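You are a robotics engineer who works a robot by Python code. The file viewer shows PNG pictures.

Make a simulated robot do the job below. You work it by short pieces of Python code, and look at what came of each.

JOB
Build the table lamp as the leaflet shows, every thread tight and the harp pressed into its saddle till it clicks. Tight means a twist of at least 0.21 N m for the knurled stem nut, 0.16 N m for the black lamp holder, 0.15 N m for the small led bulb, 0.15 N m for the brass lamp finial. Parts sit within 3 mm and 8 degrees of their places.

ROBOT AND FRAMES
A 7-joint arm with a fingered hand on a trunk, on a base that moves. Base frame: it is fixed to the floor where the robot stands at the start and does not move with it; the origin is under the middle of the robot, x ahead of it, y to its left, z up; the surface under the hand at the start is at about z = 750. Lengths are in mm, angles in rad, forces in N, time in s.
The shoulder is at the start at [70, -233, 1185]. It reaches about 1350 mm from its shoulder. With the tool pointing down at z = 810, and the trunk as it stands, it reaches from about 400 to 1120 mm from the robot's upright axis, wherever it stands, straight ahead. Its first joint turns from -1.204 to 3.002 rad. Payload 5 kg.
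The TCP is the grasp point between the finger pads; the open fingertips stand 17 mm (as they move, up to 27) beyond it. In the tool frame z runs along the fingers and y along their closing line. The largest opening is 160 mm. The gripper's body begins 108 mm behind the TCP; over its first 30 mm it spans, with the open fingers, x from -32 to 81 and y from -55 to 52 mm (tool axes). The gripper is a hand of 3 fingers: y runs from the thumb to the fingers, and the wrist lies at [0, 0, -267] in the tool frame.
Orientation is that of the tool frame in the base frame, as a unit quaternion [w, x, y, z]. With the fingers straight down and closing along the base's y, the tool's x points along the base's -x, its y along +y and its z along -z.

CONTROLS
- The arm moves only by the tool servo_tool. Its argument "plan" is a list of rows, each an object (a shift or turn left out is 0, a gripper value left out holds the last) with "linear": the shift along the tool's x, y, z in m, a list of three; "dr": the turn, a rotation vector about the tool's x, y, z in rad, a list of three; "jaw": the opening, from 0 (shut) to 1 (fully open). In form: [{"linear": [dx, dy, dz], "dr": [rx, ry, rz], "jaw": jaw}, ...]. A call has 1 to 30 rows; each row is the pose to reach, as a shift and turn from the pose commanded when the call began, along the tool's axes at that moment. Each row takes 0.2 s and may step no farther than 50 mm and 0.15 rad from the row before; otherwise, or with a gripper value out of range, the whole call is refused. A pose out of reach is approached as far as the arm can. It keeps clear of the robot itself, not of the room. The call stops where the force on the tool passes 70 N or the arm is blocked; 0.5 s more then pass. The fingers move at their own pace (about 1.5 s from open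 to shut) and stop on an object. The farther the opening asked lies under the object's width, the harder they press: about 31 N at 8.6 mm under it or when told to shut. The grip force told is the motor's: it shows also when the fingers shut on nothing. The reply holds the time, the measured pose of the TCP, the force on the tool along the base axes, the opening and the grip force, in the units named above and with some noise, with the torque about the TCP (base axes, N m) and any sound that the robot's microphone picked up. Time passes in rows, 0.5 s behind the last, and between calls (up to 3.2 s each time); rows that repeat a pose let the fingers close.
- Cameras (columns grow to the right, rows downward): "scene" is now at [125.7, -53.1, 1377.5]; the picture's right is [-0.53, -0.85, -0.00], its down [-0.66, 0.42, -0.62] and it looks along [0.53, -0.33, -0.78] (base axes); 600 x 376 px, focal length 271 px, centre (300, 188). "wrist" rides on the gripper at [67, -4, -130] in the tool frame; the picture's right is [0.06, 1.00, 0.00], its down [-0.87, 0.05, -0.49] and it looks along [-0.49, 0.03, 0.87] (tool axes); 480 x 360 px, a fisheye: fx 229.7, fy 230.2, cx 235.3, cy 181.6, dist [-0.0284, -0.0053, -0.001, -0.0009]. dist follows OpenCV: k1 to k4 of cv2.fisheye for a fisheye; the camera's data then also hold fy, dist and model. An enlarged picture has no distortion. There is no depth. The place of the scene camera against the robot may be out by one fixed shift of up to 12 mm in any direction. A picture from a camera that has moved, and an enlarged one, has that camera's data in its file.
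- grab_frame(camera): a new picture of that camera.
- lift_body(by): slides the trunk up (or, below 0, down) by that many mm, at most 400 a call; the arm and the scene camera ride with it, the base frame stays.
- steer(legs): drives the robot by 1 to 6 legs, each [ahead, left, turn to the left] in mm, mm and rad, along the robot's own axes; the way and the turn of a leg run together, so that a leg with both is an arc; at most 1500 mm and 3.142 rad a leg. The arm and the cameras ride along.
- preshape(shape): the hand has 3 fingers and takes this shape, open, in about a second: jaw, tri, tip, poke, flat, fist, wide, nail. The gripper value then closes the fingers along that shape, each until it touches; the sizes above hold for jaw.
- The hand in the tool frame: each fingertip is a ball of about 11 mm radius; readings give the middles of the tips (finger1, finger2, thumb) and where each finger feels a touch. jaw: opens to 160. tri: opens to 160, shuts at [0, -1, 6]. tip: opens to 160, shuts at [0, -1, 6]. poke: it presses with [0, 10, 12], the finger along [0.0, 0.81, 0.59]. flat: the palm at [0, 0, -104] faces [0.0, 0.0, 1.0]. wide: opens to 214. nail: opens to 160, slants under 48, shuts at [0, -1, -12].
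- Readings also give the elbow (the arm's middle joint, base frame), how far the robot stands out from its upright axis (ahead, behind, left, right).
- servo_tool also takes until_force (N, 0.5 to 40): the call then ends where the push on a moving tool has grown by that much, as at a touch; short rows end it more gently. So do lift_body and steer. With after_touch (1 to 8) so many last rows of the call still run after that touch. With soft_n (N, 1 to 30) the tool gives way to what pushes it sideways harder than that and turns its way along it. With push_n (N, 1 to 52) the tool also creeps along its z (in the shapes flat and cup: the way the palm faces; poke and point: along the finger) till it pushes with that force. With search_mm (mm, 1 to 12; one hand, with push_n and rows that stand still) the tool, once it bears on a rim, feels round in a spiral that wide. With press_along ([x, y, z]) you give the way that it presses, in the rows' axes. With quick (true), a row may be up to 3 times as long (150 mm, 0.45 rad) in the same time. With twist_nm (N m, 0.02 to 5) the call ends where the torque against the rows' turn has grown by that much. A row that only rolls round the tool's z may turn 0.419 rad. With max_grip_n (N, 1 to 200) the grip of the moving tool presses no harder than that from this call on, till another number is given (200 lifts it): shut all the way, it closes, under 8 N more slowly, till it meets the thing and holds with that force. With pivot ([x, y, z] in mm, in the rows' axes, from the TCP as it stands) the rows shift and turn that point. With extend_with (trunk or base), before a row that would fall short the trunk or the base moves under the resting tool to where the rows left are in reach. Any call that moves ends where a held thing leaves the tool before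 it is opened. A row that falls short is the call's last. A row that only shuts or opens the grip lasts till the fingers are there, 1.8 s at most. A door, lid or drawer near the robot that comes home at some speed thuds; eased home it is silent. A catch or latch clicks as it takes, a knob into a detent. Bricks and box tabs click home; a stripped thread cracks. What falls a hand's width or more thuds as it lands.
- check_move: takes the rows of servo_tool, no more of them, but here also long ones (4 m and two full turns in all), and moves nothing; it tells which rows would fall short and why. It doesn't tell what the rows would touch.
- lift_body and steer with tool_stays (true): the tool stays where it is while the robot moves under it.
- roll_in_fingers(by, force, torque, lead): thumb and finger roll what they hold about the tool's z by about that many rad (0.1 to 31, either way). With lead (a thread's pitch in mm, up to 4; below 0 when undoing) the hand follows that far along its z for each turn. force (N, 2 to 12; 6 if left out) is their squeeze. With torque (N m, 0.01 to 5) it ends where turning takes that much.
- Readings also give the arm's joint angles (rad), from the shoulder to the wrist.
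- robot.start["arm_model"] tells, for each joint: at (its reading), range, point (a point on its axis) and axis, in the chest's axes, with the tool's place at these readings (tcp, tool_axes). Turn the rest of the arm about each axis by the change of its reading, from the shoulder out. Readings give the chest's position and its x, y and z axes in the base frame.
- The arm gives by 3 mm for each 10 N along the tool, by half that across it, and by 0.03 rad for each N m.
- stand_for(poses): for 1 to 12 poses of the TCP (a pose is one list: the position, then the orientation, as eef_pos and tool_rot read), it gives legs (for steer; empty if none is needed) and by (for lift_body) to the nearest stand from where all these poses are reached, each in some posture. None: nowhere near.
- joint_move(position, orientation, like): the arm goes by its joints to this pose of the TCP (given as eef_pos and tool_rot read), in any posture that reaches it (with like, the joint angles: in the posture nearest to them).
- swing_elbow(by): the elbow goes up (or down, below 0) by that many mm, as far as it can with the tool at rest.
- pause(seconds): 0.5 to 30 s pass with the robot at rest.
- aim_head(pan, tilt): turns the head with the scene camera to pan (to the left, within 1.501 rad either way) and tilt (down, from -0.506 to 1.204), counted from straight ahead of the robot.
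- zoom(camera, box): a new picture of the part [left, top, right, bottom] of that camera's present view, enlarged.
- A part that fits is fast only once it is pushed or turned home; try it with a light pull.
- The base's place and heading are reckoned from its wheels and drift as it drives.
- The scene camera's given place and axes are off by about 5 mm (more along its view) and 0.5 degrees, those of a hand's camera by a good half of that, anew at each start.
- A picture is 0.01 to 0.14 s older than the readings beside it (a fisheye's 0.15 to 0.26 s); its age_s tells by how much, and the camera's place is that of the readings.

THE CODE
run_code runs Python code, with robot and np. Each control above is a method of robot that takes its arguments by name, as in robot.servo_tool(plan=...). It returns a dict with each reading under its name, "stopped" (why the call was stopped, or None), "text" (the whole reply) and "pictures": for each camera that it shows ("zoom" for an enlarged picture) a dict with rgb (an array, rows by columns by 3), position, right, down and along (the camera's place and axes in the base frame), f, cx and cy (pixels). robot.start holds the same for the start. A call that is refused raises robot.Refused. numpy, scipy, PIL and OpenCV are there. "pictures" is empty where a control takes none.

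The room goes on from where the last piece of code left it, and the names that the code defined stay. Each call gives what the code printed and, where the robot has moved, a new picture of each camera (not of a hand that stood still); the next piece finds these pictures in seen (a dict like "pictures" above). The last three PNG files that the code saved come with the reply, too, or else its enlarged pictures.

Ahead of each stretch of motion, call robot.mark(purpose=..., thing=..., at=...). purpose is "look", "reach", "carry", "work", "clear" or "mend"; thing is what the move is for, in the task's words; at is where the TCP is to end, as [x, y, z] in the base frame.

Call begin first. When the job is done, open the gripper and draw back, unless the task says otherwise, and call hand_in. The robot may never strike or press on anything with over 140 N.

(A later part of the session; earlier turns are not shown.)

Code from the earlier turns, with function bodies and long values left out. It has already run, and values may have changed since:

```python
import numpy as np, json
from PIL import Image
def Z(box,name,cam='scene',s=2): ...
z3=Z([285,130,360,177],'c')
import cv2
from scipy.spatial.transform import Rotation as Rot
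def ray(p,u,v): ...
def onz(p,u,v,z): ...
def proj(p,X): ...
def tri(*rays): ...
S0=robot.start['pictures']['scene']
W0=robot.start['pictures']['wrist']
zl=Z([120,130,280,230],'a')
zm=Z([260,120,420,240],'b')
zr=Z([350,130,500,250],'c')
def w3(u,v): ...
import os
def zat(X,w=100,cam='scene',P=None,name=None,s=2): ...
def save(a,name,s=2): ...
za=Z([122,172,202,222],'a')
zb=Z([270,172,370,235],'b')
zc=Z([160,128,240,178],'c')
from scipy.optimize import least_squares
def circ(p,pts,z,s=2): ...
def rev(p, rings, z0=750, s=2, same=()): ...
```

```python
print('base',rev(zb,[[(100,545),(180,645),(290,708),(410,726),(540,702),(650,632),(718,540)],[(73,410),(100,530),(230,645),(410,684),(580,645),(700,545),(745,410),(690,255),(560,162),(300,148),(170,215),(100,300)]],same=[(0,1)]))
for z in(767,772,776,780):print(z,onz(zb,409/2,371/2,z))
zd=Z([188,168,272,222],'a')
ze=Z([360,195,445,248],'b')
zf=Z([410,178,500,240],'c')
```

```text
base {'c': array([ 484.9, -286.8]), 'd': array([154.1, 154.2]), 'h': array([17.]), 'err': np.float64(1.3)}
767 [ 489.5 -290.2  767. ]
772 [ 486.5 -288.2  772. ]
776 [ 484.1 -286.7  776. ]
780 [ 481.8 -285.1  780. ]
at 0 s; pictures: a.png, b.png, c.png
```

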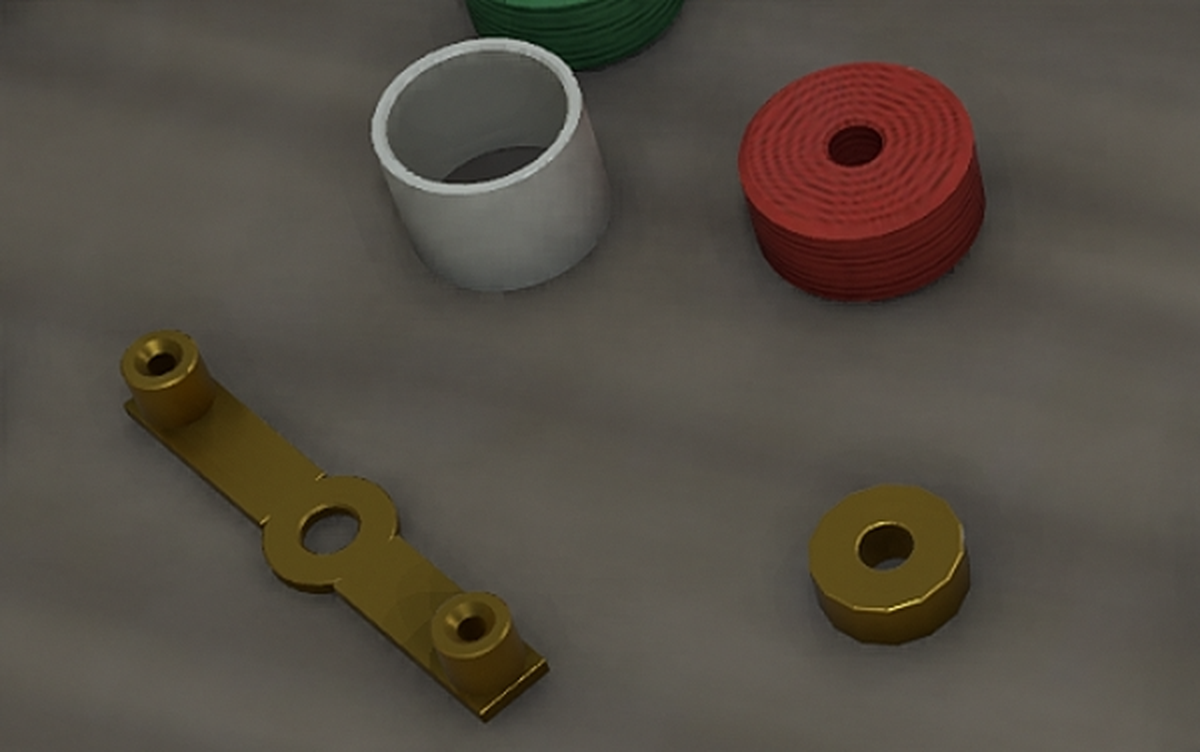

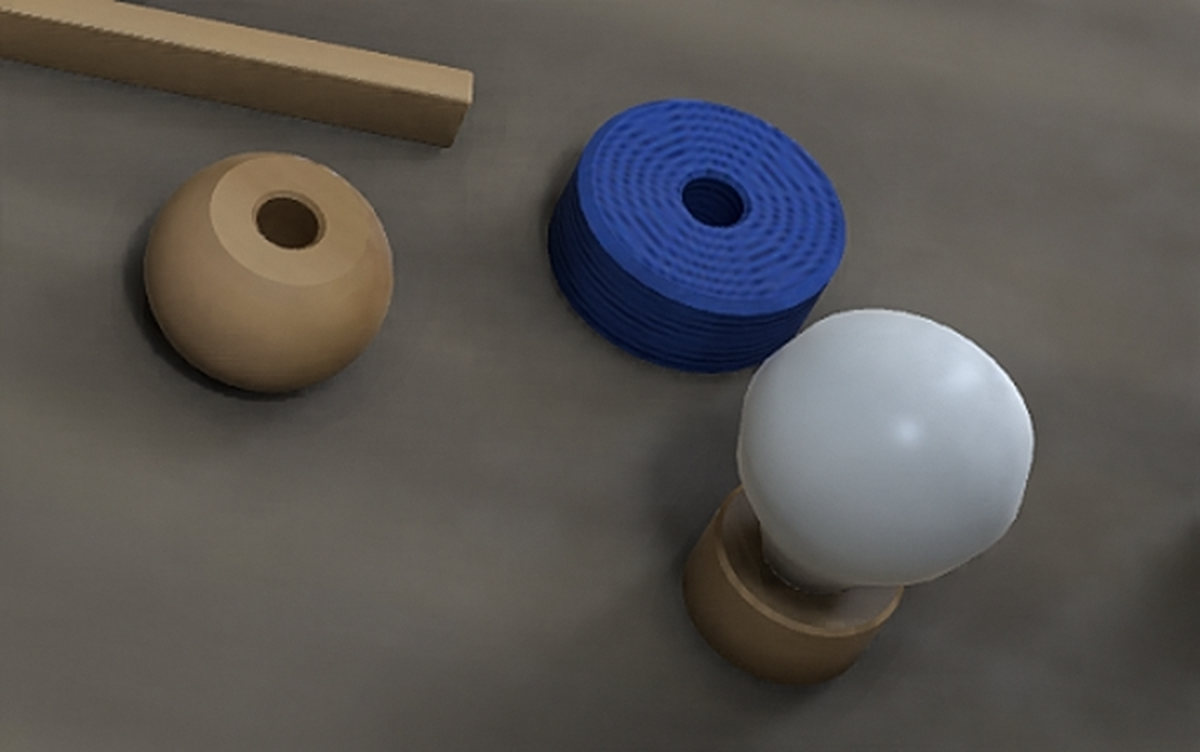

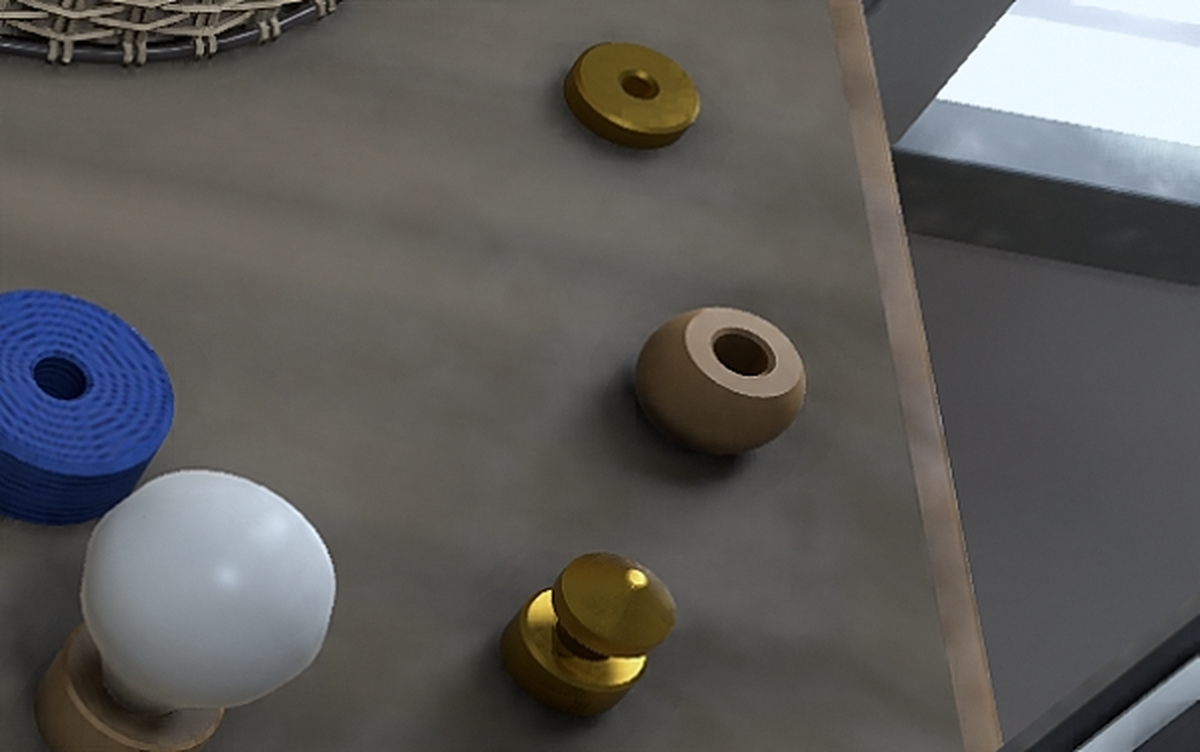

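```python
print('sleeve',rev(zd,[[(425,262),(455,284),(500,291),(555,277),(595,243),(611,205)],[(371,135),(395,178),(455,196),(520,183),(570,140),(582,98),(555,55),(495,38),(430,55),(385,95)],[(386,135),(410,172),(460,184),(520,170),(560,130),(567,95),(540,60),(490,51),(430,68)]],same=[(0,1)]))
print('red',rev(zd,[[(765,255),(800,286),(860,300),(925,284),(970,245),(986,205)],[(738,165),(760,212),(840,240),(915,222),(965,178),(975,135),(945,85),(870,62),(790,82),(752,120)],[(828,147),(852,166),(880,150),(872,130),(850,125)]],same=[(0,1)]))
print('nut',rev(zd,[[(822,612),(855,638),(895,643),(932,632),(960,604),(970,575)],[(809,555),(822,590),(858,609),(895,609),(928,594),(955,568),(965,535),(950,503),(915,486),(875,485),(840,500),(817,526)],[(855,548),(880,570),(910,557),(912,535),(888,521),(865,528)]],same=[(0,1)]))
print('saddle hole',circ(zd,[(299,535),(318,555),(350,545),(362,522),(340,505),(312,513)],753))
print('saddle boss',circ(zd,[(262,540),(280,576),(320,587),(398,522),(385,488),(350,476)],753))
for z in (765,768):
  print('cups',z,circ(zd,[(121,368),(135,387),(165,389),(195,368),(199,348),(170,331),(138,340)],z),circ(zd,[(432,632),(445,654),(478,657),(505,636),(511,615),(480,592),(448,602)],z))
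for a in [(124,406),(484,716),(548,664),(263,522),(325,473),(394,539),(335,582)]:print(onz(zd,a[0]/2,a[1]/2,753))
print('blue',rev(ze,[[(549,245),(570,300),(630,352),(700,373),(755,367)],[(578,180),(600,245),(670,298),(750,315),(820,290),(846,235),(820,165),(750,113),(680,99),(610,121)],[(682,195),(705,224),(740,222),(748,200),(715,172),(692,177)]],same=[(0,1)]))
def sphere(p,pts,s=2):
    D=np.array([ray(p,u/s,v/s)[1] for u,v in pts]);n=np.linalg.lstsq(D,np.ones(len(D)),rcond=None)[0]
    ca=1/np.linalg.norm(n);return n*ca,np.sqrt(1-ca**2)
def ball(p,pts,top,z0=750,s=2):
    d,sa=sphere(p,pts,s);o=np.array(p['position'])
    best=None
    for h in np.arange(10,70,.25):
        C=o+d*(z0+h/2-o[2])/d[2];c,dd,_=circ(p,top,z0+h,s)
        e=np.linalg.norm(c-C[:2])
        if best is None or e<best[0]:best=(round(e,2),C,h,round(2*sa*np.linalg.norm(C-o),1),round(dd,1))
    return best
print('ballL',ball(zc,[(160,465),(175,535),(230,596),(310,617),(400,590),(450,530),(461,480),(440,408),(390,358),(185,395)],[(187,415),(205,442),(250,451),(310,435),(350,395),(345,360),(300,340),(230,356)]))
print('ballM',ball(ze,[(145,270),(160,325),(205,375),(265,392),(335,373),(380,325),(393,270),(160,210),(200,170)],[(210,205),(230,255),(295,286),(350,268),(368,232),(340,180),(275,154),(228,168)]))
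print('ballS',ball(zf,[(636,378),(648,415),(680,443),(725,454),(775,440),(800,408),(650,338)],[(685,338),(700,372),(750,396),(790,388),(802,365),(775,325),(725,307),(697,315)]))
print('washer',rev(zf,[[(566,100),(585,128),(625,147),(665,146),(690,128)],[(571,75),(590,112),(640,133),(685,127),(700,102),(680,65),(630,43),(590,48)],[(619,81),(635,97),(658,90),(650,73),(632,69)]],same=[(0,1)]))
print('finial',rev(zf,[[(501,650),(515,680),(550,707),(590,715),(620,702)],[(521,615),(530,650),(565,680),(610,688),(640,672)],[(553,590),(570,628),(620,655),(660,645),(677,615),(650,570),(600,553),(567,565)]],same=[(0,1)]))
print('bulb stand',rev(ze,[[(684,585),(700,630),(745,668),(800,683),(850,665)],[(718,530),(730,578),(770,618),(835,637),(885,620),(903,590)]],same=[(0,1)]))
d,sa=sphere(ze,[(738,450),(760,370),(810,325),(875,309),(950,330),(1010,380),(1034,445),(1015,520),(960,565)])
o=np.array(ze['position'])
for z in (800,810,820,830):
    C=o+d*(z-o[2])/d[2];print(C,2*sa*np.linalg.norm(C-o))
zg=Z([425,130,505,180],'a')
zs=Z([360,100,480,190],'b')
zz=Z([238,62,318,112],'c')
```

```text
sleeve {'c': array([ 689.7, -131.3]), 'd': array([43.3, 43.4, 37.3]), 'h': array([31.4, 31.3]), 'err': np.float64(0.57)}
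red {'c': array([ 649.2, -197.4]), 'd': array([49.7, 49.7, 11.3]), 'h': array([19.8, 21.1]), 'err': np.float64(0.43)}
nut {'c': array([ 559.1, -160. ]), 'd': array([30.5, 30.5, 11.8]), 'h': array([11.7, 12. ]), 'err': np.float64(0.43)}
saddle hole (array([628.2, -68.6]), np.float64(12.327581057601357), np.float64(0.15726563811944327))
saddle boss (array([628. , -68.6]), np.float64(27.080345325338318), np.float64(0.20359636946381876))
cups 765 (array([677.3, -53.7]), np.float64(15.535623170625232), np.float64(0.16487916982084094)) (array([582.6, -83.5]), np.float64(15.250797410446221), np.float64(0.19186530694513593))
cups 768 (array([674.5, -53.7]), np.float64(15.45953032249242), np.float64(0.16407159840872687)) (array([580.3, -83.3]), np.float64(15.176099627236585), np.float64(0.19092555852324455))
[680.5 -43.5 753. ]
[570.3 -78.3 753. ]
[574.9 -93.4 753. ]
[637.2 -57.8 753. ]
[642.2 -72.6 753. ]
[619.2 -78.6 753. ]
[615.6 -64.9 753. ]
blue {'c': array([ 318. , -520.2]), 'd': array([49.6, 49.5, 12.5]), 'h': array([20.3, 22.2]), 'err': np.float64(0.35)}
ballL (np.float64(0.3), array([828.7, -51.3, 773.8]), np.float64(47.5), np.float64(57.6), np.float64(32.3))
ballM (np.float64(0.12), array([ 352.6, -439.9,  767.6]), np.float64(35.25), np.float64(45.0), np.float64(29.0))
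ballS (np.float64(0.27), array([ 242.1, -652.7,  761.2]), np.float64(22.5), np.float64(32.6), np.float64(24.3))
washer {'c': array([ 309.6, -713.9]), 'd': array([29.6, 29.6,  9.4]), 'h': array([5.3, 7.2]), 'err': np.float64(0.77)}
finial {'c': array([ 214.9, -573.2]), 'd': array([25.2, 25.1, 24.6]), 'h': array([10.4, 25. ]), 'err': np.float64(0.88)}
bulb stand {'c': array([ 255.7, -480.8]), 'd': array([32.4, 32.4]), 'h': array([17.9]), 'err': np.float64(0.28)}
[ 257.1 -485.2  800. ] 46.45029869795192
[ 254.9 -477.7  810. ] 45.64596452136401
[ 252.6 -470.3  820. ] 44.8416303447761
[ 250.3 -462.8  830. ] 44.037296168188185
at 0 s; pictures: a.png, b.png, c.png
```

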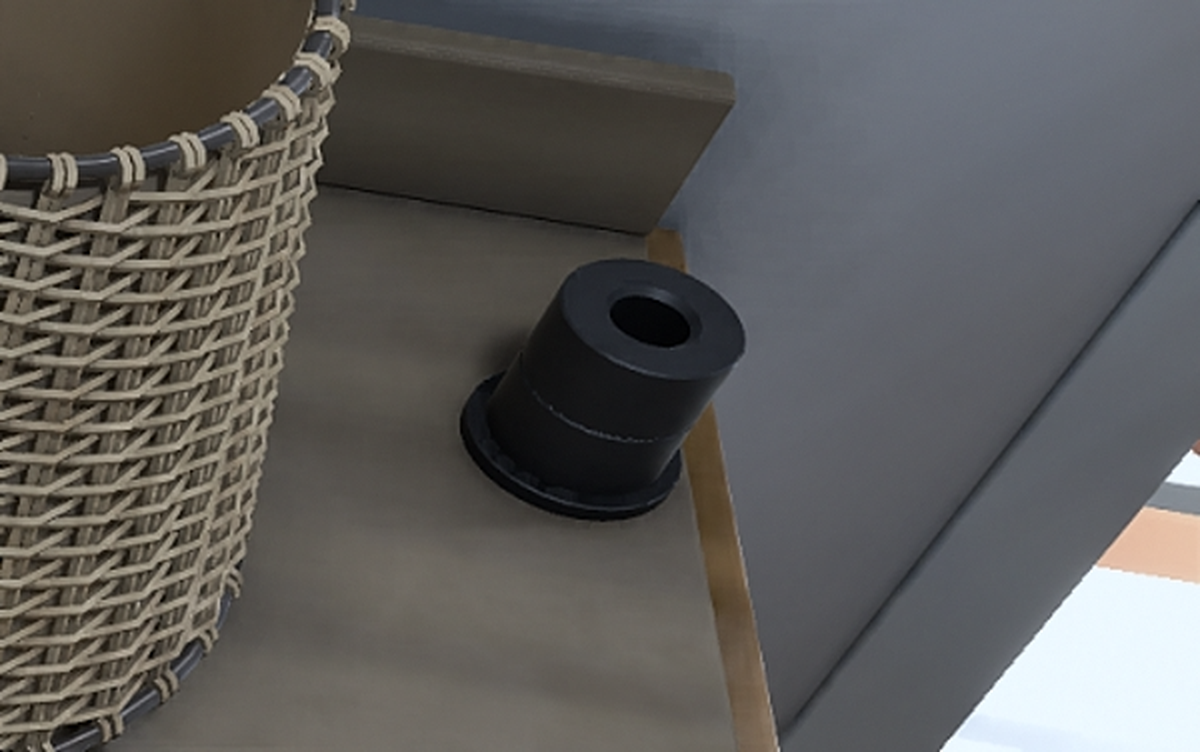

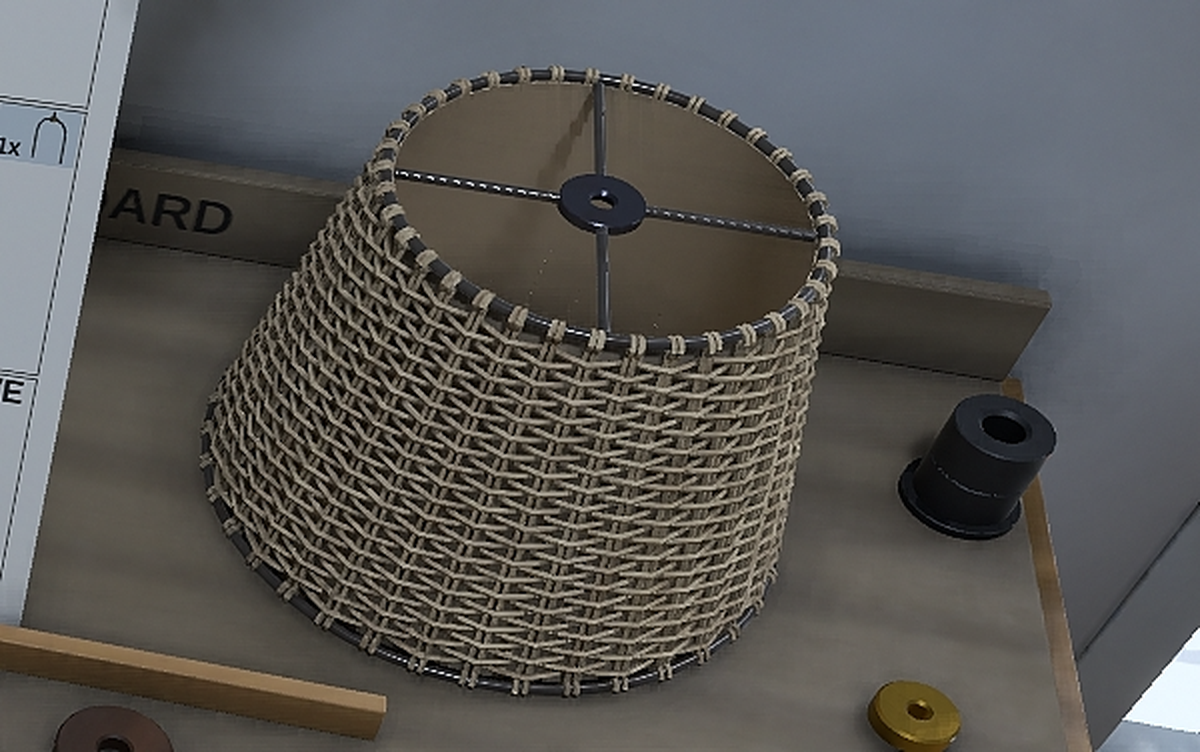

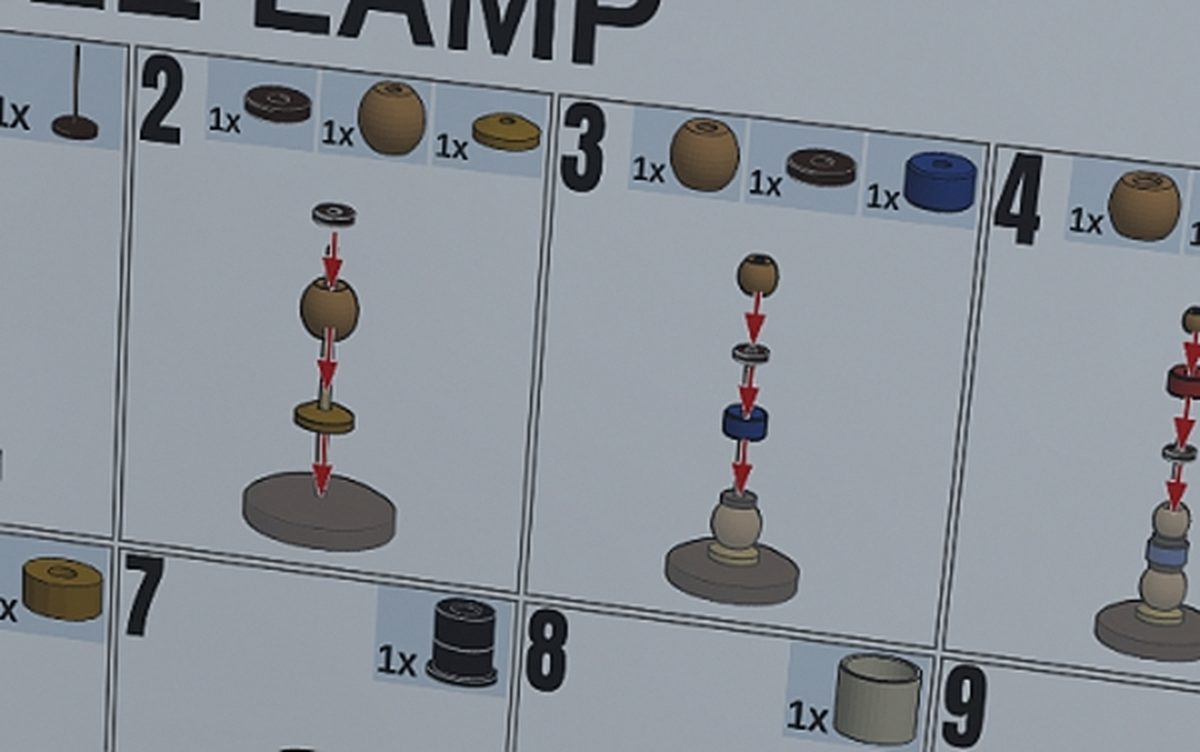

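```python
print('holder',rev(zg,[[(461,430),(480,470),(530,505),(590,520),(650,511),(678,482)],[(562,293),(580,342),(640,376),(700,378),(740,355),(735,310),(680,270),(620,259),(580,269)],[(609,310),(630,338),(665,348),(690,335),(670,305),(630,295)]]))
print('shade',rev(zs,[[(203,445),(225,520),(310,620),(420,675),(540,693),(650,680),(730,635),(768,590)],[(383,180),(410,245),(500,315),(610,346),(720,343),(805,305),(832,250),(795,172),(700,103),(600,77),(490,79),(410,115)],[(560,195),(580,220),(620,228),(645,210),(625,180),(585,174)]]))
for a in [(603,202),(397,174),(812,238),(598,85),(604,330)]:print(onz(zs,a[0]/2,a[1]/2,885))
wz1=Z([130,10,290,140],'a','wrist')
wz2=Z([200,90,380,250],'b','wrist')
print({k:(v if k!='rgb' else v.shape) for k,v in wz1.items()})
wz3=Z([20,100,160,230],'c','wrist')
```

```text
holder {'c': array([ 372.4, -821.4]), 'd': array([43.8, 36.3, 15.7]), 'h': array([37.7, 37. ]), 'err': np.float64(0.75)}
shade {'c': array([ 475.8, -673.7]), 'd': array([213.8, 148. ,  29.2]), 'h': array([134.2, 135.4]), 'err': np.float64(1.36)}
[ 475.6 -673.4  885. ]
[ 524.1 -625.   885. ]
[ 424.9 -718.2  885. ]
[ 523.  -722.4  885. ]
[ 429.6 -624.   885. ]
{'position': array([ 454.8, -613.1, 1184.2]), 'right': array([-0.1,  1. ,  0. ]), 'down': array([0.9, 0.1, 0.5]), 'along': array([ 0.5,  0. , -0.9]), 'f': 493.5, 'cx': 325.5, 'cy': 549.8, 'age_s': 0.196, 'rgb': (480, 480, 3)}
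at 0 s; pictures: a.png, b.png, c.png
```

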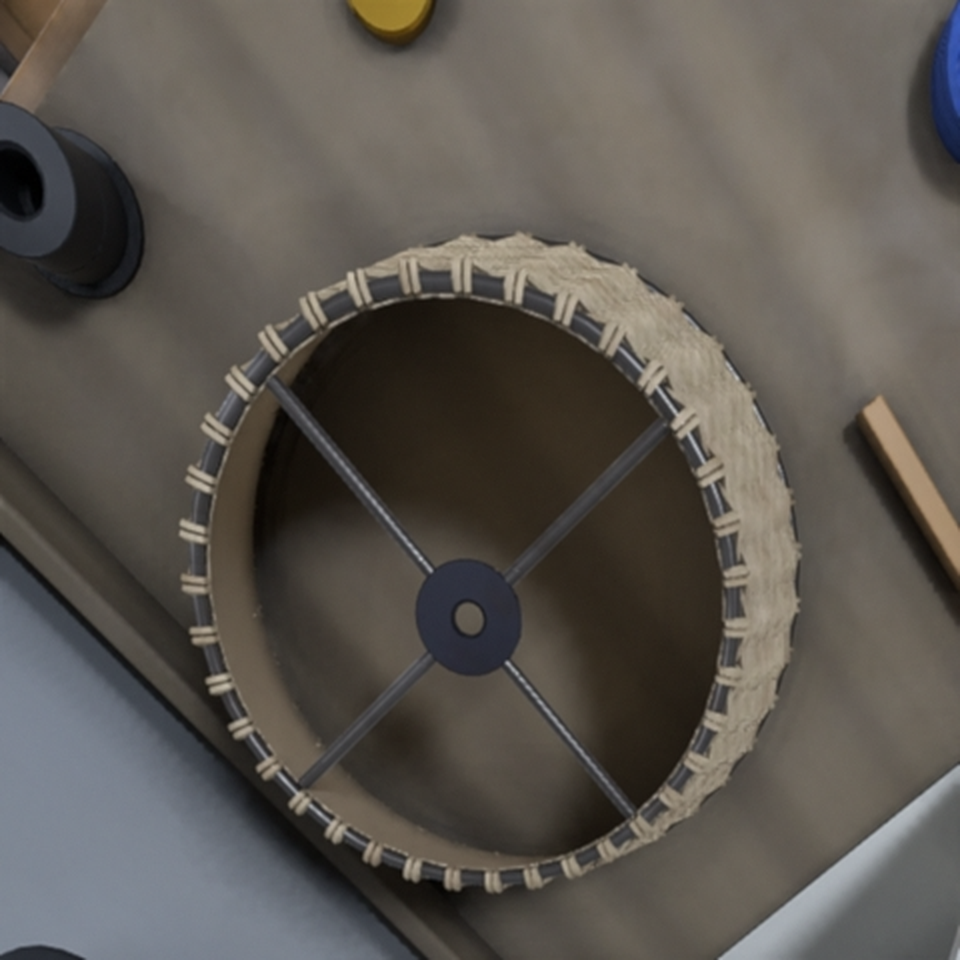

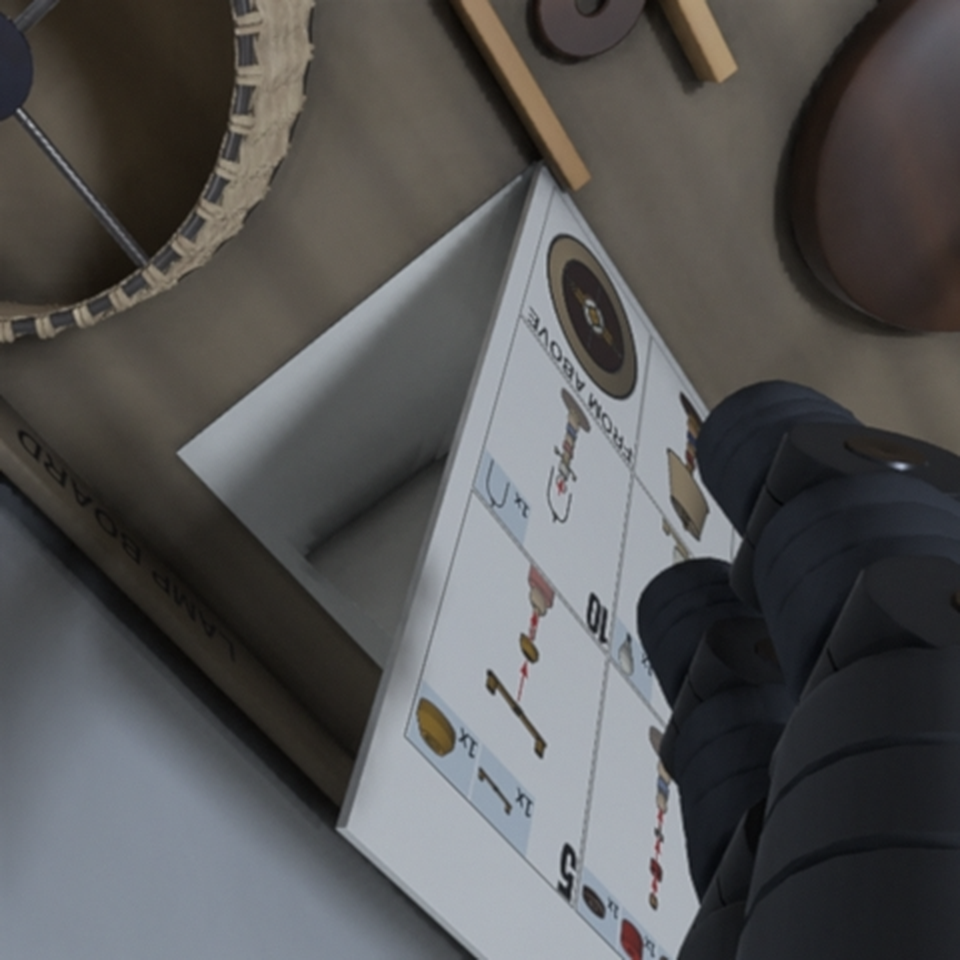

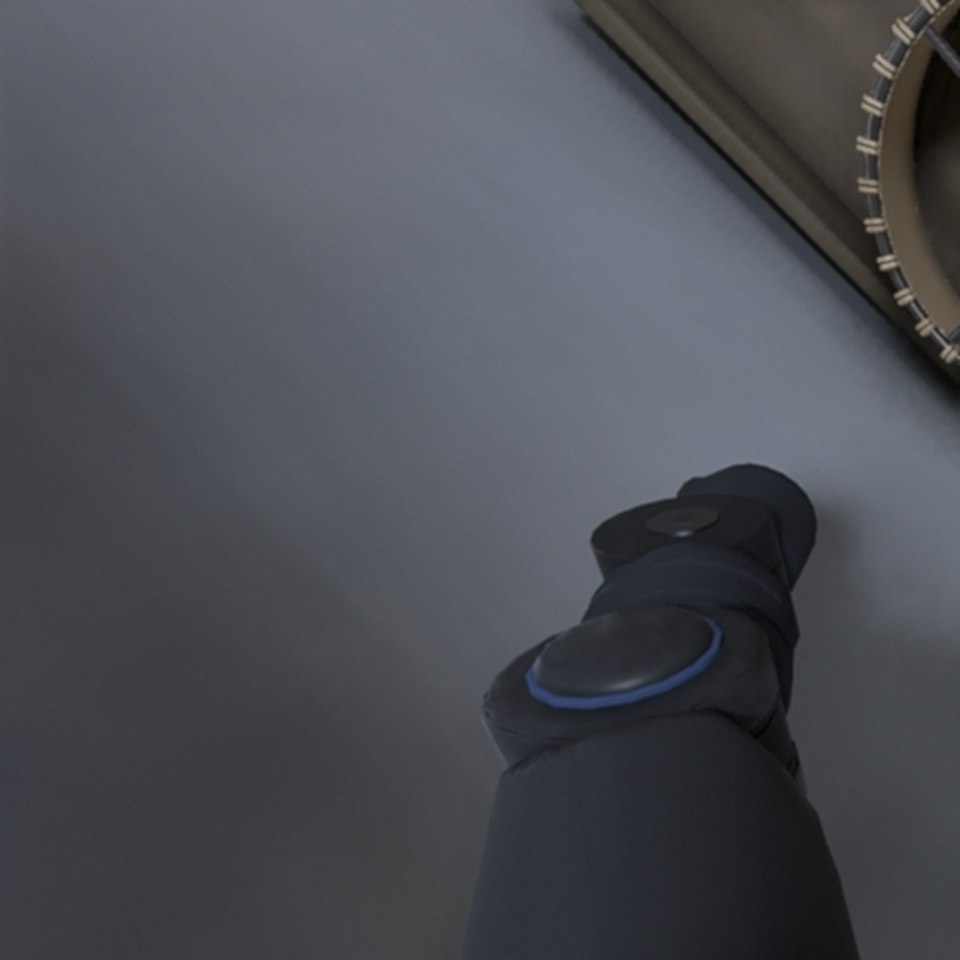

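```python
np.set_printoptions(precision=2,suppress=True,linewidth=150)
from scipy.spatial.transform import Slerp
from scipy.interpolate import CubicSpline
ZZ=np.array([0,0,1.])
def RR(az,tilt=0):
    a=np.array([np.cos(np.radians(az)),np.sin(np.radians(az)),0]);t=np.radians(tilt)
    z=-np.cos(t)*ZZ-np.sin(t)*a;x=np.cos(t)*a-np.sin(t)*ZZ
    return np.stack([x,np.cross(z,x),z],1)
def q2R(q): return Rot.from_quat([q[1],q[2],q[3],q[0]]).as_matrix()
def R2q(R):
    q=Rot.from_matrix(R).as_quat();return [float(q[3]),float(q[0]),float(q[1]),float(q[2])]
last=robot.start
LOG=[]
def upd(r,show=True):
    global last
    last=r;LOG.append({k:v for k,v in r.items() if k!='pictures'})
    if show:
        R=q2R(r['tool_rot']);az=np.degrees(np.arctan2(-R[0,1],R[1,1]))+180;ti=np.degrees(np.arctan2(-R[2,0],-R[2,2]))
        print('t',r.get('clock'),'stop',r['stopped'],'pos',r['eef_pos'],'az %.1f tilt %.1f roll %.1f'%(az,ti,np.degrees(np.arcsin(R[2,1]))),'F',r['force'],'T',r['wrist_torque'],'gap',r['finger_gap'],'grip',r['gripper_force'])
        known={'stopped','text','clock','eef_pos','tool_rot','force','wrist_torque','finger_gap','gripper_force','shape','trunk travel left (down, up)','robot x, y, heading','stands out','chest position','chest axes','head pan, tilt','pictures','arm_model'}
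        print('    ',{k:v for k,v in r.items() if k not in known})
    return r
def cur(): return np.array(last['eef_pos'],float),q2R(last['tool_rot'])
def row(P,R,jaw=None,base=None):
    P0,R0=base or cur()
    d={'linear':[float(v) for v in R0.T@(np.array(P)-P0)/1000],'dr':[float(v) for v in Rot.from_matrix(R0.T@R).as_rotvec()]}
    if jaw is not None:d['jaw']=float(jaw)
    return d
def chk(P,R):
    r=robot.check_move(plan=[row(P,R)]);return r['text']
AM=robot.start['arm_model']
def fk(q,st=None):
    st=st or last
    T=np.eye(4);pts=[]
    for i in range(7):
        p=np.array(AM['point'][i]);a=np.array(AM['axis'][i]);a=a/np.linalg.norm(a)
        pts.append(T[:3,:3]@p+T[:3,3])
        R=Rot.from_rotvec(a*(q[i]-AM['at'][i])).as_matrix();M=np.eye(4);M[:3,:3]=R;M[:3,3]=p-R@p
        T=T@M
    C=np.array(st['chest axes']).T;c=np.array(st['chest position'])
    return C@(T[:3,:3]@np.array(AM['tcp'])+T[:3,3])+c, C@T[:3,:3]@np.array(AM['tool_axes']).T, np.array(pts)@C.T+c
print(fk(last['joint angles']))
for n,P,R in [('cap',(711,7,765),RR(200,25)),('stem top',(484,-286,1040),RR(205,25)),('stem low',(484,-286,790),RR(205,25)),('ballL',(829,-51,780),RR(200,25)),('discL',(799,93,765),RR(200,25)),('blue',(318,-520,770),RR(200,25)),('harp',(1000,-150,770),RR(180,30)),('holder',(372,-821,780),RR(150,0)),('top',(484,-286,1200),RR(180,0))]:
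    print(n,chk(P,R))
```

```text
(array([ 518.2 , -602.69, 1060.72]), array([[-1., -0.,  0.],
       [-0.,  1., -0.],
       [-0., -0., -1.]]), array([[  69.4 , -145.31, 1185.27],
       [  69.4 , -233.31, 1185.27],
       [  67.13, -371.28, 1281.91],
       [  99.64, -693.86, 1507.41],
       [ 492.25, -561.63, 1408.97],
       [ 517.8 , -601.49, 1327.54],
       [ 517.82, -601.76, 1272.53]]))
cap would fall short: row 1 (row 1: joint 1, 2 at its end (1 is at the shoulder); short by 125.0 mm and 0.087 rad; another posture of the arm reaches the last pose; with extend_with the robot looks for a place from which the rows are in reach)
fingertips at the last pose, as now bent (base frame): [[670.0, 87.0, 753.0], [696.0, 97.0, 765.0], [744.0, -79.0, 761.0]]
stem top would fall short: row 1 (row 1: joint 2, 4 at its end (1 is at the shoulder); short by 94.0 mm and 0.175 rad; the last pose is in reach with the trunk moved by -150.0 mm; with extend_with the robot looks for a place from which the rows are in reach)
fingertips at the last pose, as now bent (base frame): [[435.0, -209.0, 1028.0], [460.0, -197.0, 1041.0], [524.0, -368.0, 1037.0]]
stem low would fall short: row 1 (row 1: joint 4 at its end (1 is at the shoulder); short by 147.0 mm and 0.227 rad; the last pose is in reach with the trunk moved by 100.0 mm; with extend_with the robot looks for a place from which the rows are in reach)
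fingertips at the last pose, as now bent (base frame): [[436.0, -209.0, 778.0], [461.0, -198.0, 791.0], [524.0, -369.0, 787.0]]
ballL would fall short: row 1 (row 1: joint 1, 2 at its end (1 is at the shoulder); short by 92.0 mm and 0.07 rad; another posture of the arm reaches the last pose; with extend_with the robot looks for a place from which the rows are in reach)
fingertips at the last pose, as now bent (base frame): [[788.0, 29.0, 768.0], [814.0, 39.0, 781.0], [862.0, -137.0, 777.0]]
discL would fall short: row 1 (row 1: joint 1, 2 at its end (1 is at the shoulder); short by 224.0 mm and 0.157 rad; another posture of the arm reaches the last pose; with extend_with the robot looks for a place from which the rows are in reach)
fingertips at the last pose, as now bent (base frame): [[758.0, 173.0, 753.0], [784.0, 183.0, 765.0], [832.0, 7.0, 761.0]]
blue would fall short: row 1 (row 1: joint 4 at its end (1 is at the shoulder); short by 80.0 mm and 0.122 rad; the last pose is in reach with the trunk moved by 50.0 mm; with extend_with the robot looks for a place from which the rows are in reach)
fingertips at the last pose, as now bent (base frame): [[277.0, -440.0, 758.0], [303.0, -430.0, 771.0], [351.0, -606.0, 767.0]]
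harp would fall short: row 1 (row 1: joint 1, 2 at its end (1 is at the shoulder); short by 128.0 mm and 0.087 rad; another posture of the arm reaches the last pose; with extend_with the robot looks for a place from which the rows are in reach)
fingertips at the last pose, as now bent (base frame): [[990.0, -61.0, 758.0], [1016.0, -60.0, 773.0], [1002.0, -242.0, 767.0]]
holder every row is in reach
fingertips at the last pose, as now bent (base frame): [[404.0, -736.0, 775.0], [430.0, -751.0, 775.0], [326.0, -901.0, 777.0]]
top every row is in reach
fingertips at the last pose, as now bent (base frame): [[468.0, -196.0, 1194.0], [498.0, -196.0, 1194.0], [483.0, -378.0, 1196.0]]
at 0 s; pictures: scene, wrist
```

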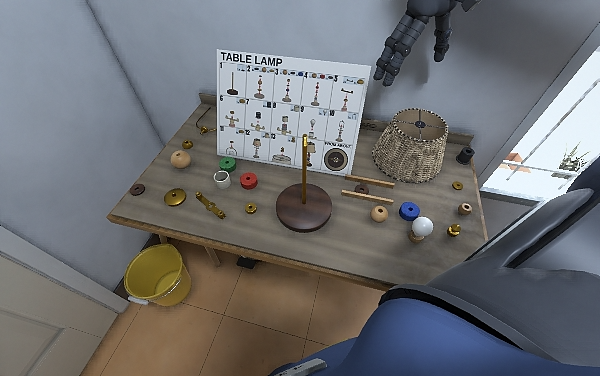

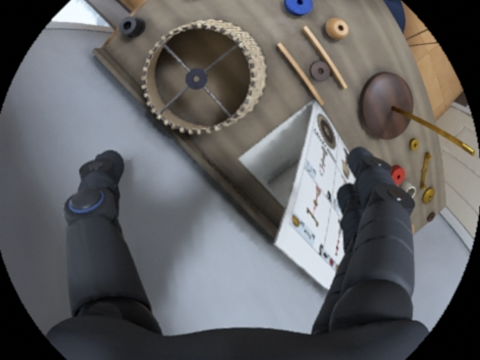

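```python
AX=np.array(AM['axis']);AX=AX/np.linalg.norm(AX,axis=1)[:,None];PT=np.array(AM['point']);Q0=np.array(AM['at']);LIM=np.array(AM['range'])
TCP0=np.array(AM['tcp']);TR0=np.array(AM['tool_axes']).T
u_,_,v_=np.linalg.svd(TR0);TR0=u_@v_
KK=[np.array([[0,-a[2],a[1]],[a[2],0,-a[0]],[-a[1],a[0],0]]) for a in AX];KK2=[k@k for k in KK]
def fkc(q):
    R=np.eye(3);t=np.zeros(3);pts=np.zeros((7,3));axs=np.zeros((7,3))
    for i in range(7):
        pts[i]=R@PT[i]+t;axs[i]=R@AX[i]
        d=q[i]-Q0[i];Ri=np.eye(3)+np.sin(d)*KK[i]+(1-np.cos(d))*KK2[i]
        t=t+R@(PT[i]-Ri@PT[i]);R=R@Ri
    return R@TCP0+t,R@TR0,pts,axs
def rv(R):
    c=np.clip((np.trace(R)-1)/2,-1,1);a=np.arccos(c);v=np.array([R[2,1]-R[1,2],R[0,2]-R[2,0],R[1,0]-R[0,1]])/2
    s=np.linalg.norm(v)
    return v*(a/s) if s>1e-6 else (v if c>0 else Rot.from_matrix(R).as_rotvec())
def jac(p,pts,axs): return np.vstack([np.cross(axs,p-pts).T/400,axs.T])
def ik(P,R,q,it=60,clip=True):
    q=np.array(q,float)
    for k in range(it):
        p,r,pts,axs=fkc(q);e=np.r_[(P-p)/400,rv(R@r.T)]
        if np.linalg.norm(e)<2e-4:return q,True
        J=jac(p,pts,axs);dq=J.T@np.linalg.solve(J@J.T+1e-4*np.eye(6),e)
        n=np.abs(dq).max()
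        q=q+dq*min(1,.4/n)
        if clip:q=np.clip(q,LIM[:,0],LIM[:,1])
    return q,False
print(fkc(np.zeros(7)))
def margin(q): return np.minimum(q-LIM[:,0],LIM[:,1]-q).min()
def family(P,R,n=14,seed=0):
    rng=np.random.default_rng(seed);out=[]
    for k in range(n):
        q,ok=ik(P,R,LIM[:,0]+(LIM[:,1]-LIM[:,0])*rng.uniform(.2,.8,7),40)
        if ok:out.append(q)
    return out
def chest(x=0,y=0,h=0,dz=0):
    return np.array([x+2,y-5,1185+dz]),Rot.from_euler('z',h).as_matrix()
def toC(P,R,c): return c[1].T@(np.array(P,float)-c[0]),c[1].T@R
for n,P,R in [('cap',(711,7,765),RR(200,25)),('stem top',(484,-286,1040),RR(205,25)),('stem top',(484,-286,1040),RR(260,25)),('stem low',(484,-286,790),RR(260,25))]:
    print(n)
    c=chest()
    for q in sorted(family(*toC(P,R,c),30),key=lambda q:q[2]):print('  ',q,round(margin(q),2),(c[1]@fkc(q)[2][3]+c[0]).round())
```

```text
(array([   70.52,  -234.13, -1344.7 ]), array([[-0.  ,  1.  ,  0.  ],
       [ 1.  ,  0.  , -0.01],
       [-0.01,  0.  , -1.  ]]), array([[   67.5 ,  -138.5 ,     1.5 ],
       [   67.5 ,  -226.5 ,     2.  ],
       [   67.83,  -227.45,  -166.46],
       [  106.43,  -229.76,  -559.48],
       [   69.7 ,  -232.12,  -983.69],
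       [   69.91,  -232.71, -1077.89],
       [   70.04,  -232.94, -1132.89]]), array([[ 0.  , -1.  ,  0.01],
       [-1.  ,  0.  , -0.  ],
       [ 0.  , -0.01, -1.  ],
       [-0.  , -1.  ,  0.01],
       [-1.  ,  0.  , -0.  ],
       [-0.  , -1.  ,  0.01],
       [ 0.  , -0.01, -1.  ]]))
cap
   [ 1.99  0.28 -2.34  2.1  -0.72 -0.36  1.32] 0.23 [ 581. -357. 1386.]
   [ 1.75  0.43 -2.01  2.08 -1.02 -0.44  1.22] 0.43 [ 588. -436. 1268.]
   [ 1.64  0.47 -1.87  2.07 -1.14 -0.48  1.19] 0.32 [ 585. -456. 1214.]
   [ 1.44  0.51 -1.61  2.06 -1.35 -0.55  1.14] 0.12 [ 574. -472. 1122.]
   [ 1.37  0.51 -1.51  2.05 -1.42 -0.58  1.12] 0.04 [ 569. -472. 1088.]
   [ 1.32  0.5  -1.46  2.05 -1.47 -0.59  1.12] 0.0 [ 565. -471. 1069.]
   [ 1.32  0.5  -1.46  2.05 -1.47 -0.59  1.12] 0.0 [ 565. -471. 1069.]
   [ 1.32  0.5  -1.46  2.05 -1.47 -0.59  1.12] 0.0 [ 565. -471. 1069.]
   [ 1.32  0.5  -1.46  2.05 -1.47 -0.59  1.12] 0.0 [ 565. -471. 1069.]
   [ 1.32  0.5  -1.46  2.05 -1.47 -0.59  1.12] 0.0 [ 565. -471. 1069.]
   [ 1.32  0.5  -1.46  2.05 -1.47 -0.59  1.12] 0.0 [ 565. -471. 1069.]
   [ 1.32  0.5  -1.46  2.05 -1.47 -0.59  1.12] 0.0 [ 565. -471. 1069.]
   [ 1.32  0.5  -1.46  2.05 -1.47 -0.59  1.12] 0.0 [ 565. -471. 1069.]
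   [ 1.32  0.5  -1.46  2.05 -1.47 -0.59  1.12] 0.0 [ 565. -471. 1069.]
   [ 0.35  0.09 -0.57  2.1   0.46 -1.96 -1.73] 0.04 [ 295. -264.  672.]
stem top
stem top
   [ 2.46  1.34 -2.07  2.45 -1.2   0.52 -0.15] 0.07 [ 183. -770. 1303.]
   [ 2.12  1.37 -1.68  2.44 -1.3   0.52 -0.15] 0.07 [ 200. -773. 1266.]
   [ 1.73  1.36 -1.23  2.44 -1.4   0.51 -0.15] 0.06 [ 220. -772. 1227.]
   [-0.06  2.57 -0.16  2.45 -0.13  0.54 -0.11] 0.0 [ 132. -540. 1654.]
   [-0.04  2.47 -0.1   2.45 -0.25  0.54 -0.12] 0.06 [ 124. -579. 1626.]
   [-0.03  2.38 -0.03  2.45 -0.37  0.54 -0.12] 0.06 [ 120. -617. 1594.]
   [-0.07  2.12  0.19  2.45 -0.71  0.54 -0.13] 0.06 [ 126. -704. 1488.]
   [-0.12  2.03  0.32  2.45 -0.83  0.53 -0.14] 0.07 [ 136. -729. 1442.]
   [-0.14  2.    0.36  2.45 -0.87  0.53 -0.14] 0.07 [ 139. -735. 1429.]
   [-0.2   1.95  0.45  2.45 -0.94  0.53 -0.14] 0.07 [ 146. -745. 1404.]
   [-0.3   1.89  0.6   2.45 -1.02  0.53 -0.14] 0.07 [ 157. -756. 1371.]
   [-0.46  1.84  0.81  2.45 -1.12  0.53 -0.15] 0.07 [ 170. -765. 1335.]
   [-0.74  1.79  1.15  2.45 -1.22  0.52 -0.15] 0.07 [ 187. -771. 1295.]
   [-0.78  1.79  1.19  2.45 -1.23  0.52 -0.15] 0.07 [ 188. -772. 1292.]
   [-1.15  1.78  1.62  2.44 -1.33  0.52 -0.15] 0.0 [ 206. -773. 1253.]
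   [ 2.36 -0.4   1.95  2.44  1.47  0.51 -0.07] 0.0 [ 452.  -45. 1555.]
   [ 2.36 -0.4   1.95  2.44  1.47  0.51 -0.07] 0.0 [ 452.  -45. 1555.]
   [ 2.36 -0.4   1.95  2.44  1.47  0.51 -0.07] 0.0 [ 452.  -45. 1555.]
   [ 2.37 -0.39  1.96  2.44  1.45  0.51 -0.07] 0.01 [ 449.  -47. 1559.]
stem low
   [ 2.11  1.31 -2.41  2.41 -0.85  0.03 -0.4 ] 0.1 [ 227. -768. 1253.]
   [ 1.6   1.38 -1.81  2.41 -1.02  0.02 -0.41] 0.1 [ 210. -776. 1185.]
   [ 1.43  1.39 -1.62  2.41 -1.06  0.02 -0.41] 0.1 [ 207. -777. 1169.]
   [ 1.32  1.39 -1.5   2.41 -1.08  0.02 -0.41] 0.1 [ 205. -777. 1159.]
   [ 1.    1.37 -1.13  2.41 -1.16  0.01 -0.41] 0.11 [ 200. -775. 1125.]
   [ 0.72  1.33 -0.8   2.41 -1.26  0.01 -0.42] 0.11 [ 196. -771. 1087.]
   [ 0.67  1.32 -0.74  2.41 -1.28  0.01 -0.42] 0.11 [ 195. -769. 1078.]
   [ 0.42  1.19 -0.38  2.4  -1.47 -0.01 -0.42] 0.0 [ 192. -749. 1001.]
   [ 0.42  1.19 -0.38  2.4  -1.47 -0.01 -0.42] 0.0 [ 192. -748. 1001.]
   [-0.66  2.29 -0.    2.42 -0.23  0.05 -0.36] 0.1 [ 326. -651. 1461.]
   [-0.72  2.03  0.26  2.41 -0.56  0.04 -0.38] 0.1 [ 266. -729. 1360.]
   [-0.73  2.02  0.28  2.41 -0.58  0.04 -0.38] 0.1 [ 264. -732. 1355.]
   [-0.74  2.    0.3   2.41 -0.6   0.04 -0.39] 0.1 [ 261. -736. 1348.]
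   [-0.76  1.97  0.34  2.41 -0.64  0.04 -0.39] 0.1 [ 255. -742. 1334.]
   [-0.78  1.96  0.37  2.41 -0.66  0.04 -0.39] 0.1 [ 252. -745. 1327.]
   [-1.15  1.8   0.88  2.41 -0.9   0.03 -0.4 ] 0.0 [ 221. -772. 1232.]
   [-1.15  1.8   0.88  2.41 -0.9   0.03 -0.4 ] 0.0 [ 221. -772. 1232.]
   [ 1.88 -0.3   2.13  2.4   1.47 -0.01 -0.27] 0.0 [ 596.  -97. 1333.]
   [ 1.88 -0.3   2.13  2.4   1.46 -0.01 -0.27] 0.0 [ 596.  -97. 1335.]
   [ 1.93 -0.26  2.19  2.4   1.39 -0.   -0.27] 0.08 [ 592. -114. 1361.]
   [ 1.93 -0.26  2.19  2.4   1.39 -0.   -0.27] 0.08 [ 592. -114. 1362.]
at 0 s; pictures: none, as the robot has not moved
```

```python
def sweep(P,R,q):
    # walk the self-motion in both directions
    q,ok=ik(P,R,q,80,clip=False)
    if not ok:return []
    out=[q]
    for sg in(1,-1):
        qq=q.copy();prev=None
        for k in range(22):
            p,r,pts,axs=fkc(qq);n=np.linalg.svd(jac(p,pts,axs))[2][-1]
            if prev is None:n=n*sg*np.sign(n[2] or 1)
            elif n@prev<0:n=-n
            prev=n;qq,ok=ik(P,R,qq+.15*n,10,clip=False)
            if not ok or margin(qq)<-.5:break
            out.append(qq)
    return out
def wrap7(q):
    q=q.copy();q[6]=(q[6]+np.pi)%(2*np.pi)-np.pi;return q
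def best(P,R,c,zmin=1150):
    Pc,Rc=toC(P,R,c);b=(-9,None,None)
    for q in sweep(Pc,Rc,np.array([1.9,.7,-2,1.9,-.9,0,.3])):
        q=wrap7(q);e=c[1]@fkc(q)[2][3]+c[0]
        m=margin(q)-max(0,zmin-e[2])/300
        if m>b[0]:b=(m,q,e)
    return b
poses=[('cap',(711,7,765),200,25),('ballL',(829,-51,775),200,25),('stemtop',(484,-286,1040),200,25),('stemlow',(484,-286,790),200,25),('blue',(318,-520,765),160,25),('discM',(445,-460,762),133,25),('ballS',(242,-653,762),150,0),('fin',(215,-573,762),150,0),('holder',(372,-821,775),133,0),('nut',(484,-286,1000),180,0),('harp',(1000,-150,765),133,45),('top',(484,-286,1190),180,0),('shadetop',(484,-286,1330),180,0)]
import time;t0=time.time()
for st in [(0,0,0,0),(0,0,0,200),(-200,0,0,0),(-200,0,0,150),(-20,170,-25,0),(-20,170,-25,150),(-80,120,-20,150),(30,200,-45,150)]:
    c=chest(st[0],st[1],np.radians(st[2]),st[3])
    print(st,' '.join('%s %.2f'%(n,best(P,RR(az,t),c)[0]) for n,P,az,t in poses))
print(time.time()-t0)
print('bucket',onz(S0,157,272,250),'wall',onz(S0,118,312,0),onz(S0,75,375,0),onz(S0,152,237,0))
```

```text
(0, 0, 0, 0) cap 0.43 ballL 0.52 stemtop -0.16 stemlow -0.11 blue -0.13 discM -0.07 ballS 0.17 fin -0.01 holder 0.56 nut 0.04 harp 0.18 top 0.11 shadetop -0.07
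(0, 0, 0, 200) cap 0.57 ballL 0.64 stemtop -0.15 stemlow 0.15 blue 0.14 discM 0.23 ballS 0.38 fin 0.23 holder 0.78 nut 0.06 harp 0.29 top 0.03 shadetop 0.14
(-200, 0, 0, 0) cap 0.55 ballL 0.58 stemtop 0.27 stemlow 0.30 blue 0.12 discM 0.19 ballS 0.40 fin 0.23 holder 0.10 nut 0.26 harp 0.07 top 0.14 shadetop 0.03
(-200, 0, 0, 150) cap 0.63 ballL 0.64 stemtop 0.25 stemlow 0.44 blue 0.29 discM 0.34 ballS 0.53 fin 0.38 holder 0.38 nut 0.31 harp -9.00 top 0.22 shadetop 0.15
(-20, 170, -25, 0) cap 0.58 ballL 0.60 stemtop 0.23 stemlow 0.26 blue 0.26 discM 0.31 ballS 0.17 fin 0.12 holder 0.23 nut 0.32 harp 0.26 top 0.25 shadetop 0.15
(-20, 170, -25, 150) cap 0.61 ballL 0.63 stemtop 0.22 stemlow 0.40 blue 0.41 discM 0.48 ballS 0.39 fin 0.38 holder 0.40 nut 0.33 harp 0.28 top 0.31 shadetop 0.26
(-80, 120, -20, 150) cap 0.62 ballL 0.61 stemtop 0.24 stemlow 0.43 blue 0.38 discM 0.42 ballS 0.38 fin 0.38 holder 0.40 nut 0.34 harp 0.19 top 0.31 shadetop 0.26
(30, 200, -45, 150) cap 0.44 ballL 0.36 stemtop 0.34 stemlow 0.51 blue 0.53 discM 0.51 ballS 0.41 fin 0.41 holder 0.37 nut 0.42 harp -0.05 top 0.42 shadetop 0.40
4.019704341888428
bucket [826.75 234.86 250.  ] wall [880.66 505.66   0.  ] [710.84 702.2    0.  ] [1206.44  271.9     0.  ]
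at 0 s; pictures: none, as the robot has not moved
```

```python
EU=np.array([-.732,-.682,0]);EV=np.array([.682,-.732,0]);FL=np.array([745,182,750.])
for uv in[(599,200),(599,100),(599,20)]:
    o,d=ray(S0,*uv);s=(575-(o-FL)@EV)/(d@EV);X=o+s*d;print(X,(X-FL)@EU)
o,d=ray(z3 if 0 else zm,379/2,95/2)
s=((np.array([484.7,-286.9])-o[:2])@d[:2])/(d[:2]@d[:2]);print('stem top',o+s*d)
robot.mark(purpose='look',thing='floor to the left of the robot',at=[520,-608,1055])
r=upd(robot.aim_head(pan=1.35,tilt=1.0))
```

```text
[   47.4  -1253.47   593.15] 1489.6397544638533
[  244.19 -1070.12   953.09] 1220.5373088230197
[ 343.47 -977.62 1134.67] 1084.78469148895
stem top [ 484.86 -286.66 1013.2 ]
t 2.3 stop None pos [520.6, -608.1, 1054.5] az 180.0 tilt -0.1 roll 0.1 F [-0.1, 0.2, 0.0] T [0.0, 0.05, 0.01] gap 159.9 grip 0.1
     {'fingertips': [[15.7, 89.6, 7.2], [-14.7, 90.3, 6.8], [0.5, -92.7, 4.6]], 'joint angles': [0.023, 2.182, -0.031, 2.07, -1.246, 0.522, 0.569], 'elbow': [99.6, -693.8, 1504.6]}
at 2 s; pictures: scene, wrist
```

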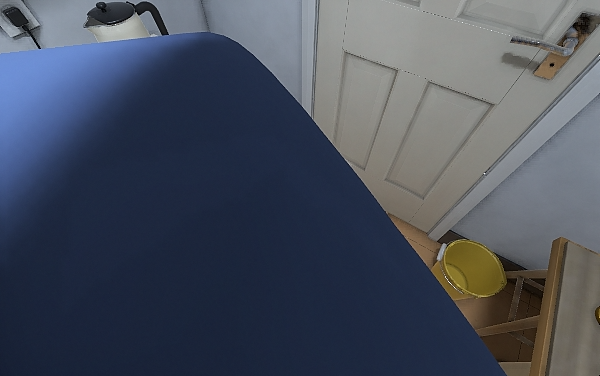

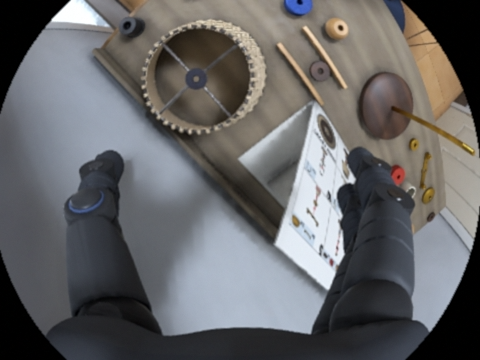

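```python
p=seen['scene'];print({k:v for k,v in p.items() if k!='rgb'})
def uv(X): return np.array([(X-FL)@EU,(X-FL)@EV,X[2]])
print('door foot',onz(p,432,236,0),uv(onz(p,432,236,0)),uv(onz(p,390,213,0)))
o,d=ray(p,205,15);s=(-325-(o-FL)@EU)/(d@EU);print('corner',o+s*d,uv(o+s*d))
o,d1=ray(p,88,28);o,d2=ray(p,140,18);a=np.arccos(d1@d2);print(a)
for w in(120,140,160):
    X=o+(d1+d2)/2*w/a;print('kettle',X,uv(X))
print('robot',uv(np.array([0,0,0.])),uv(np.array([-20,170,0.])))
_=Z([0,0,220,80],'a')
```

```text
{'position': array([  70. ,   68.6, 1369.6]), 'right': array([ 0.98, -0.22, -0.  ]), 'down': array([-0.19, -0.82, -0.55]), 'along': array([ 0.12,  0.53, -0.84]), 'f': 271.3, 'cx': 300.0, 'cy': 188.0, 'age_s': 0.055}
door foot [887.54 481.37   0.  ] [-308.51 -121.93    0.  ] [-310.57 -366.96    0.  ]
corner [ -68.07 1531.22  737.58] [ -325.   -1542.14   737.58]
0.13105930454087064
kettle [-224.36  864.17 1030.23] [  244.33 -1160.45  1030.23]
kettle [-273.42  996.77  973.67] [  189.81 -1290.97   973.67]
kettle [-322.48 1129.37  917.1 ] [  135.29 -1421.49   917.1 ]
robot [ 669.46 -374.87    0.  ] [ 568.16 -512.95    0.  ]
at 2 s; pictures: a.png
```

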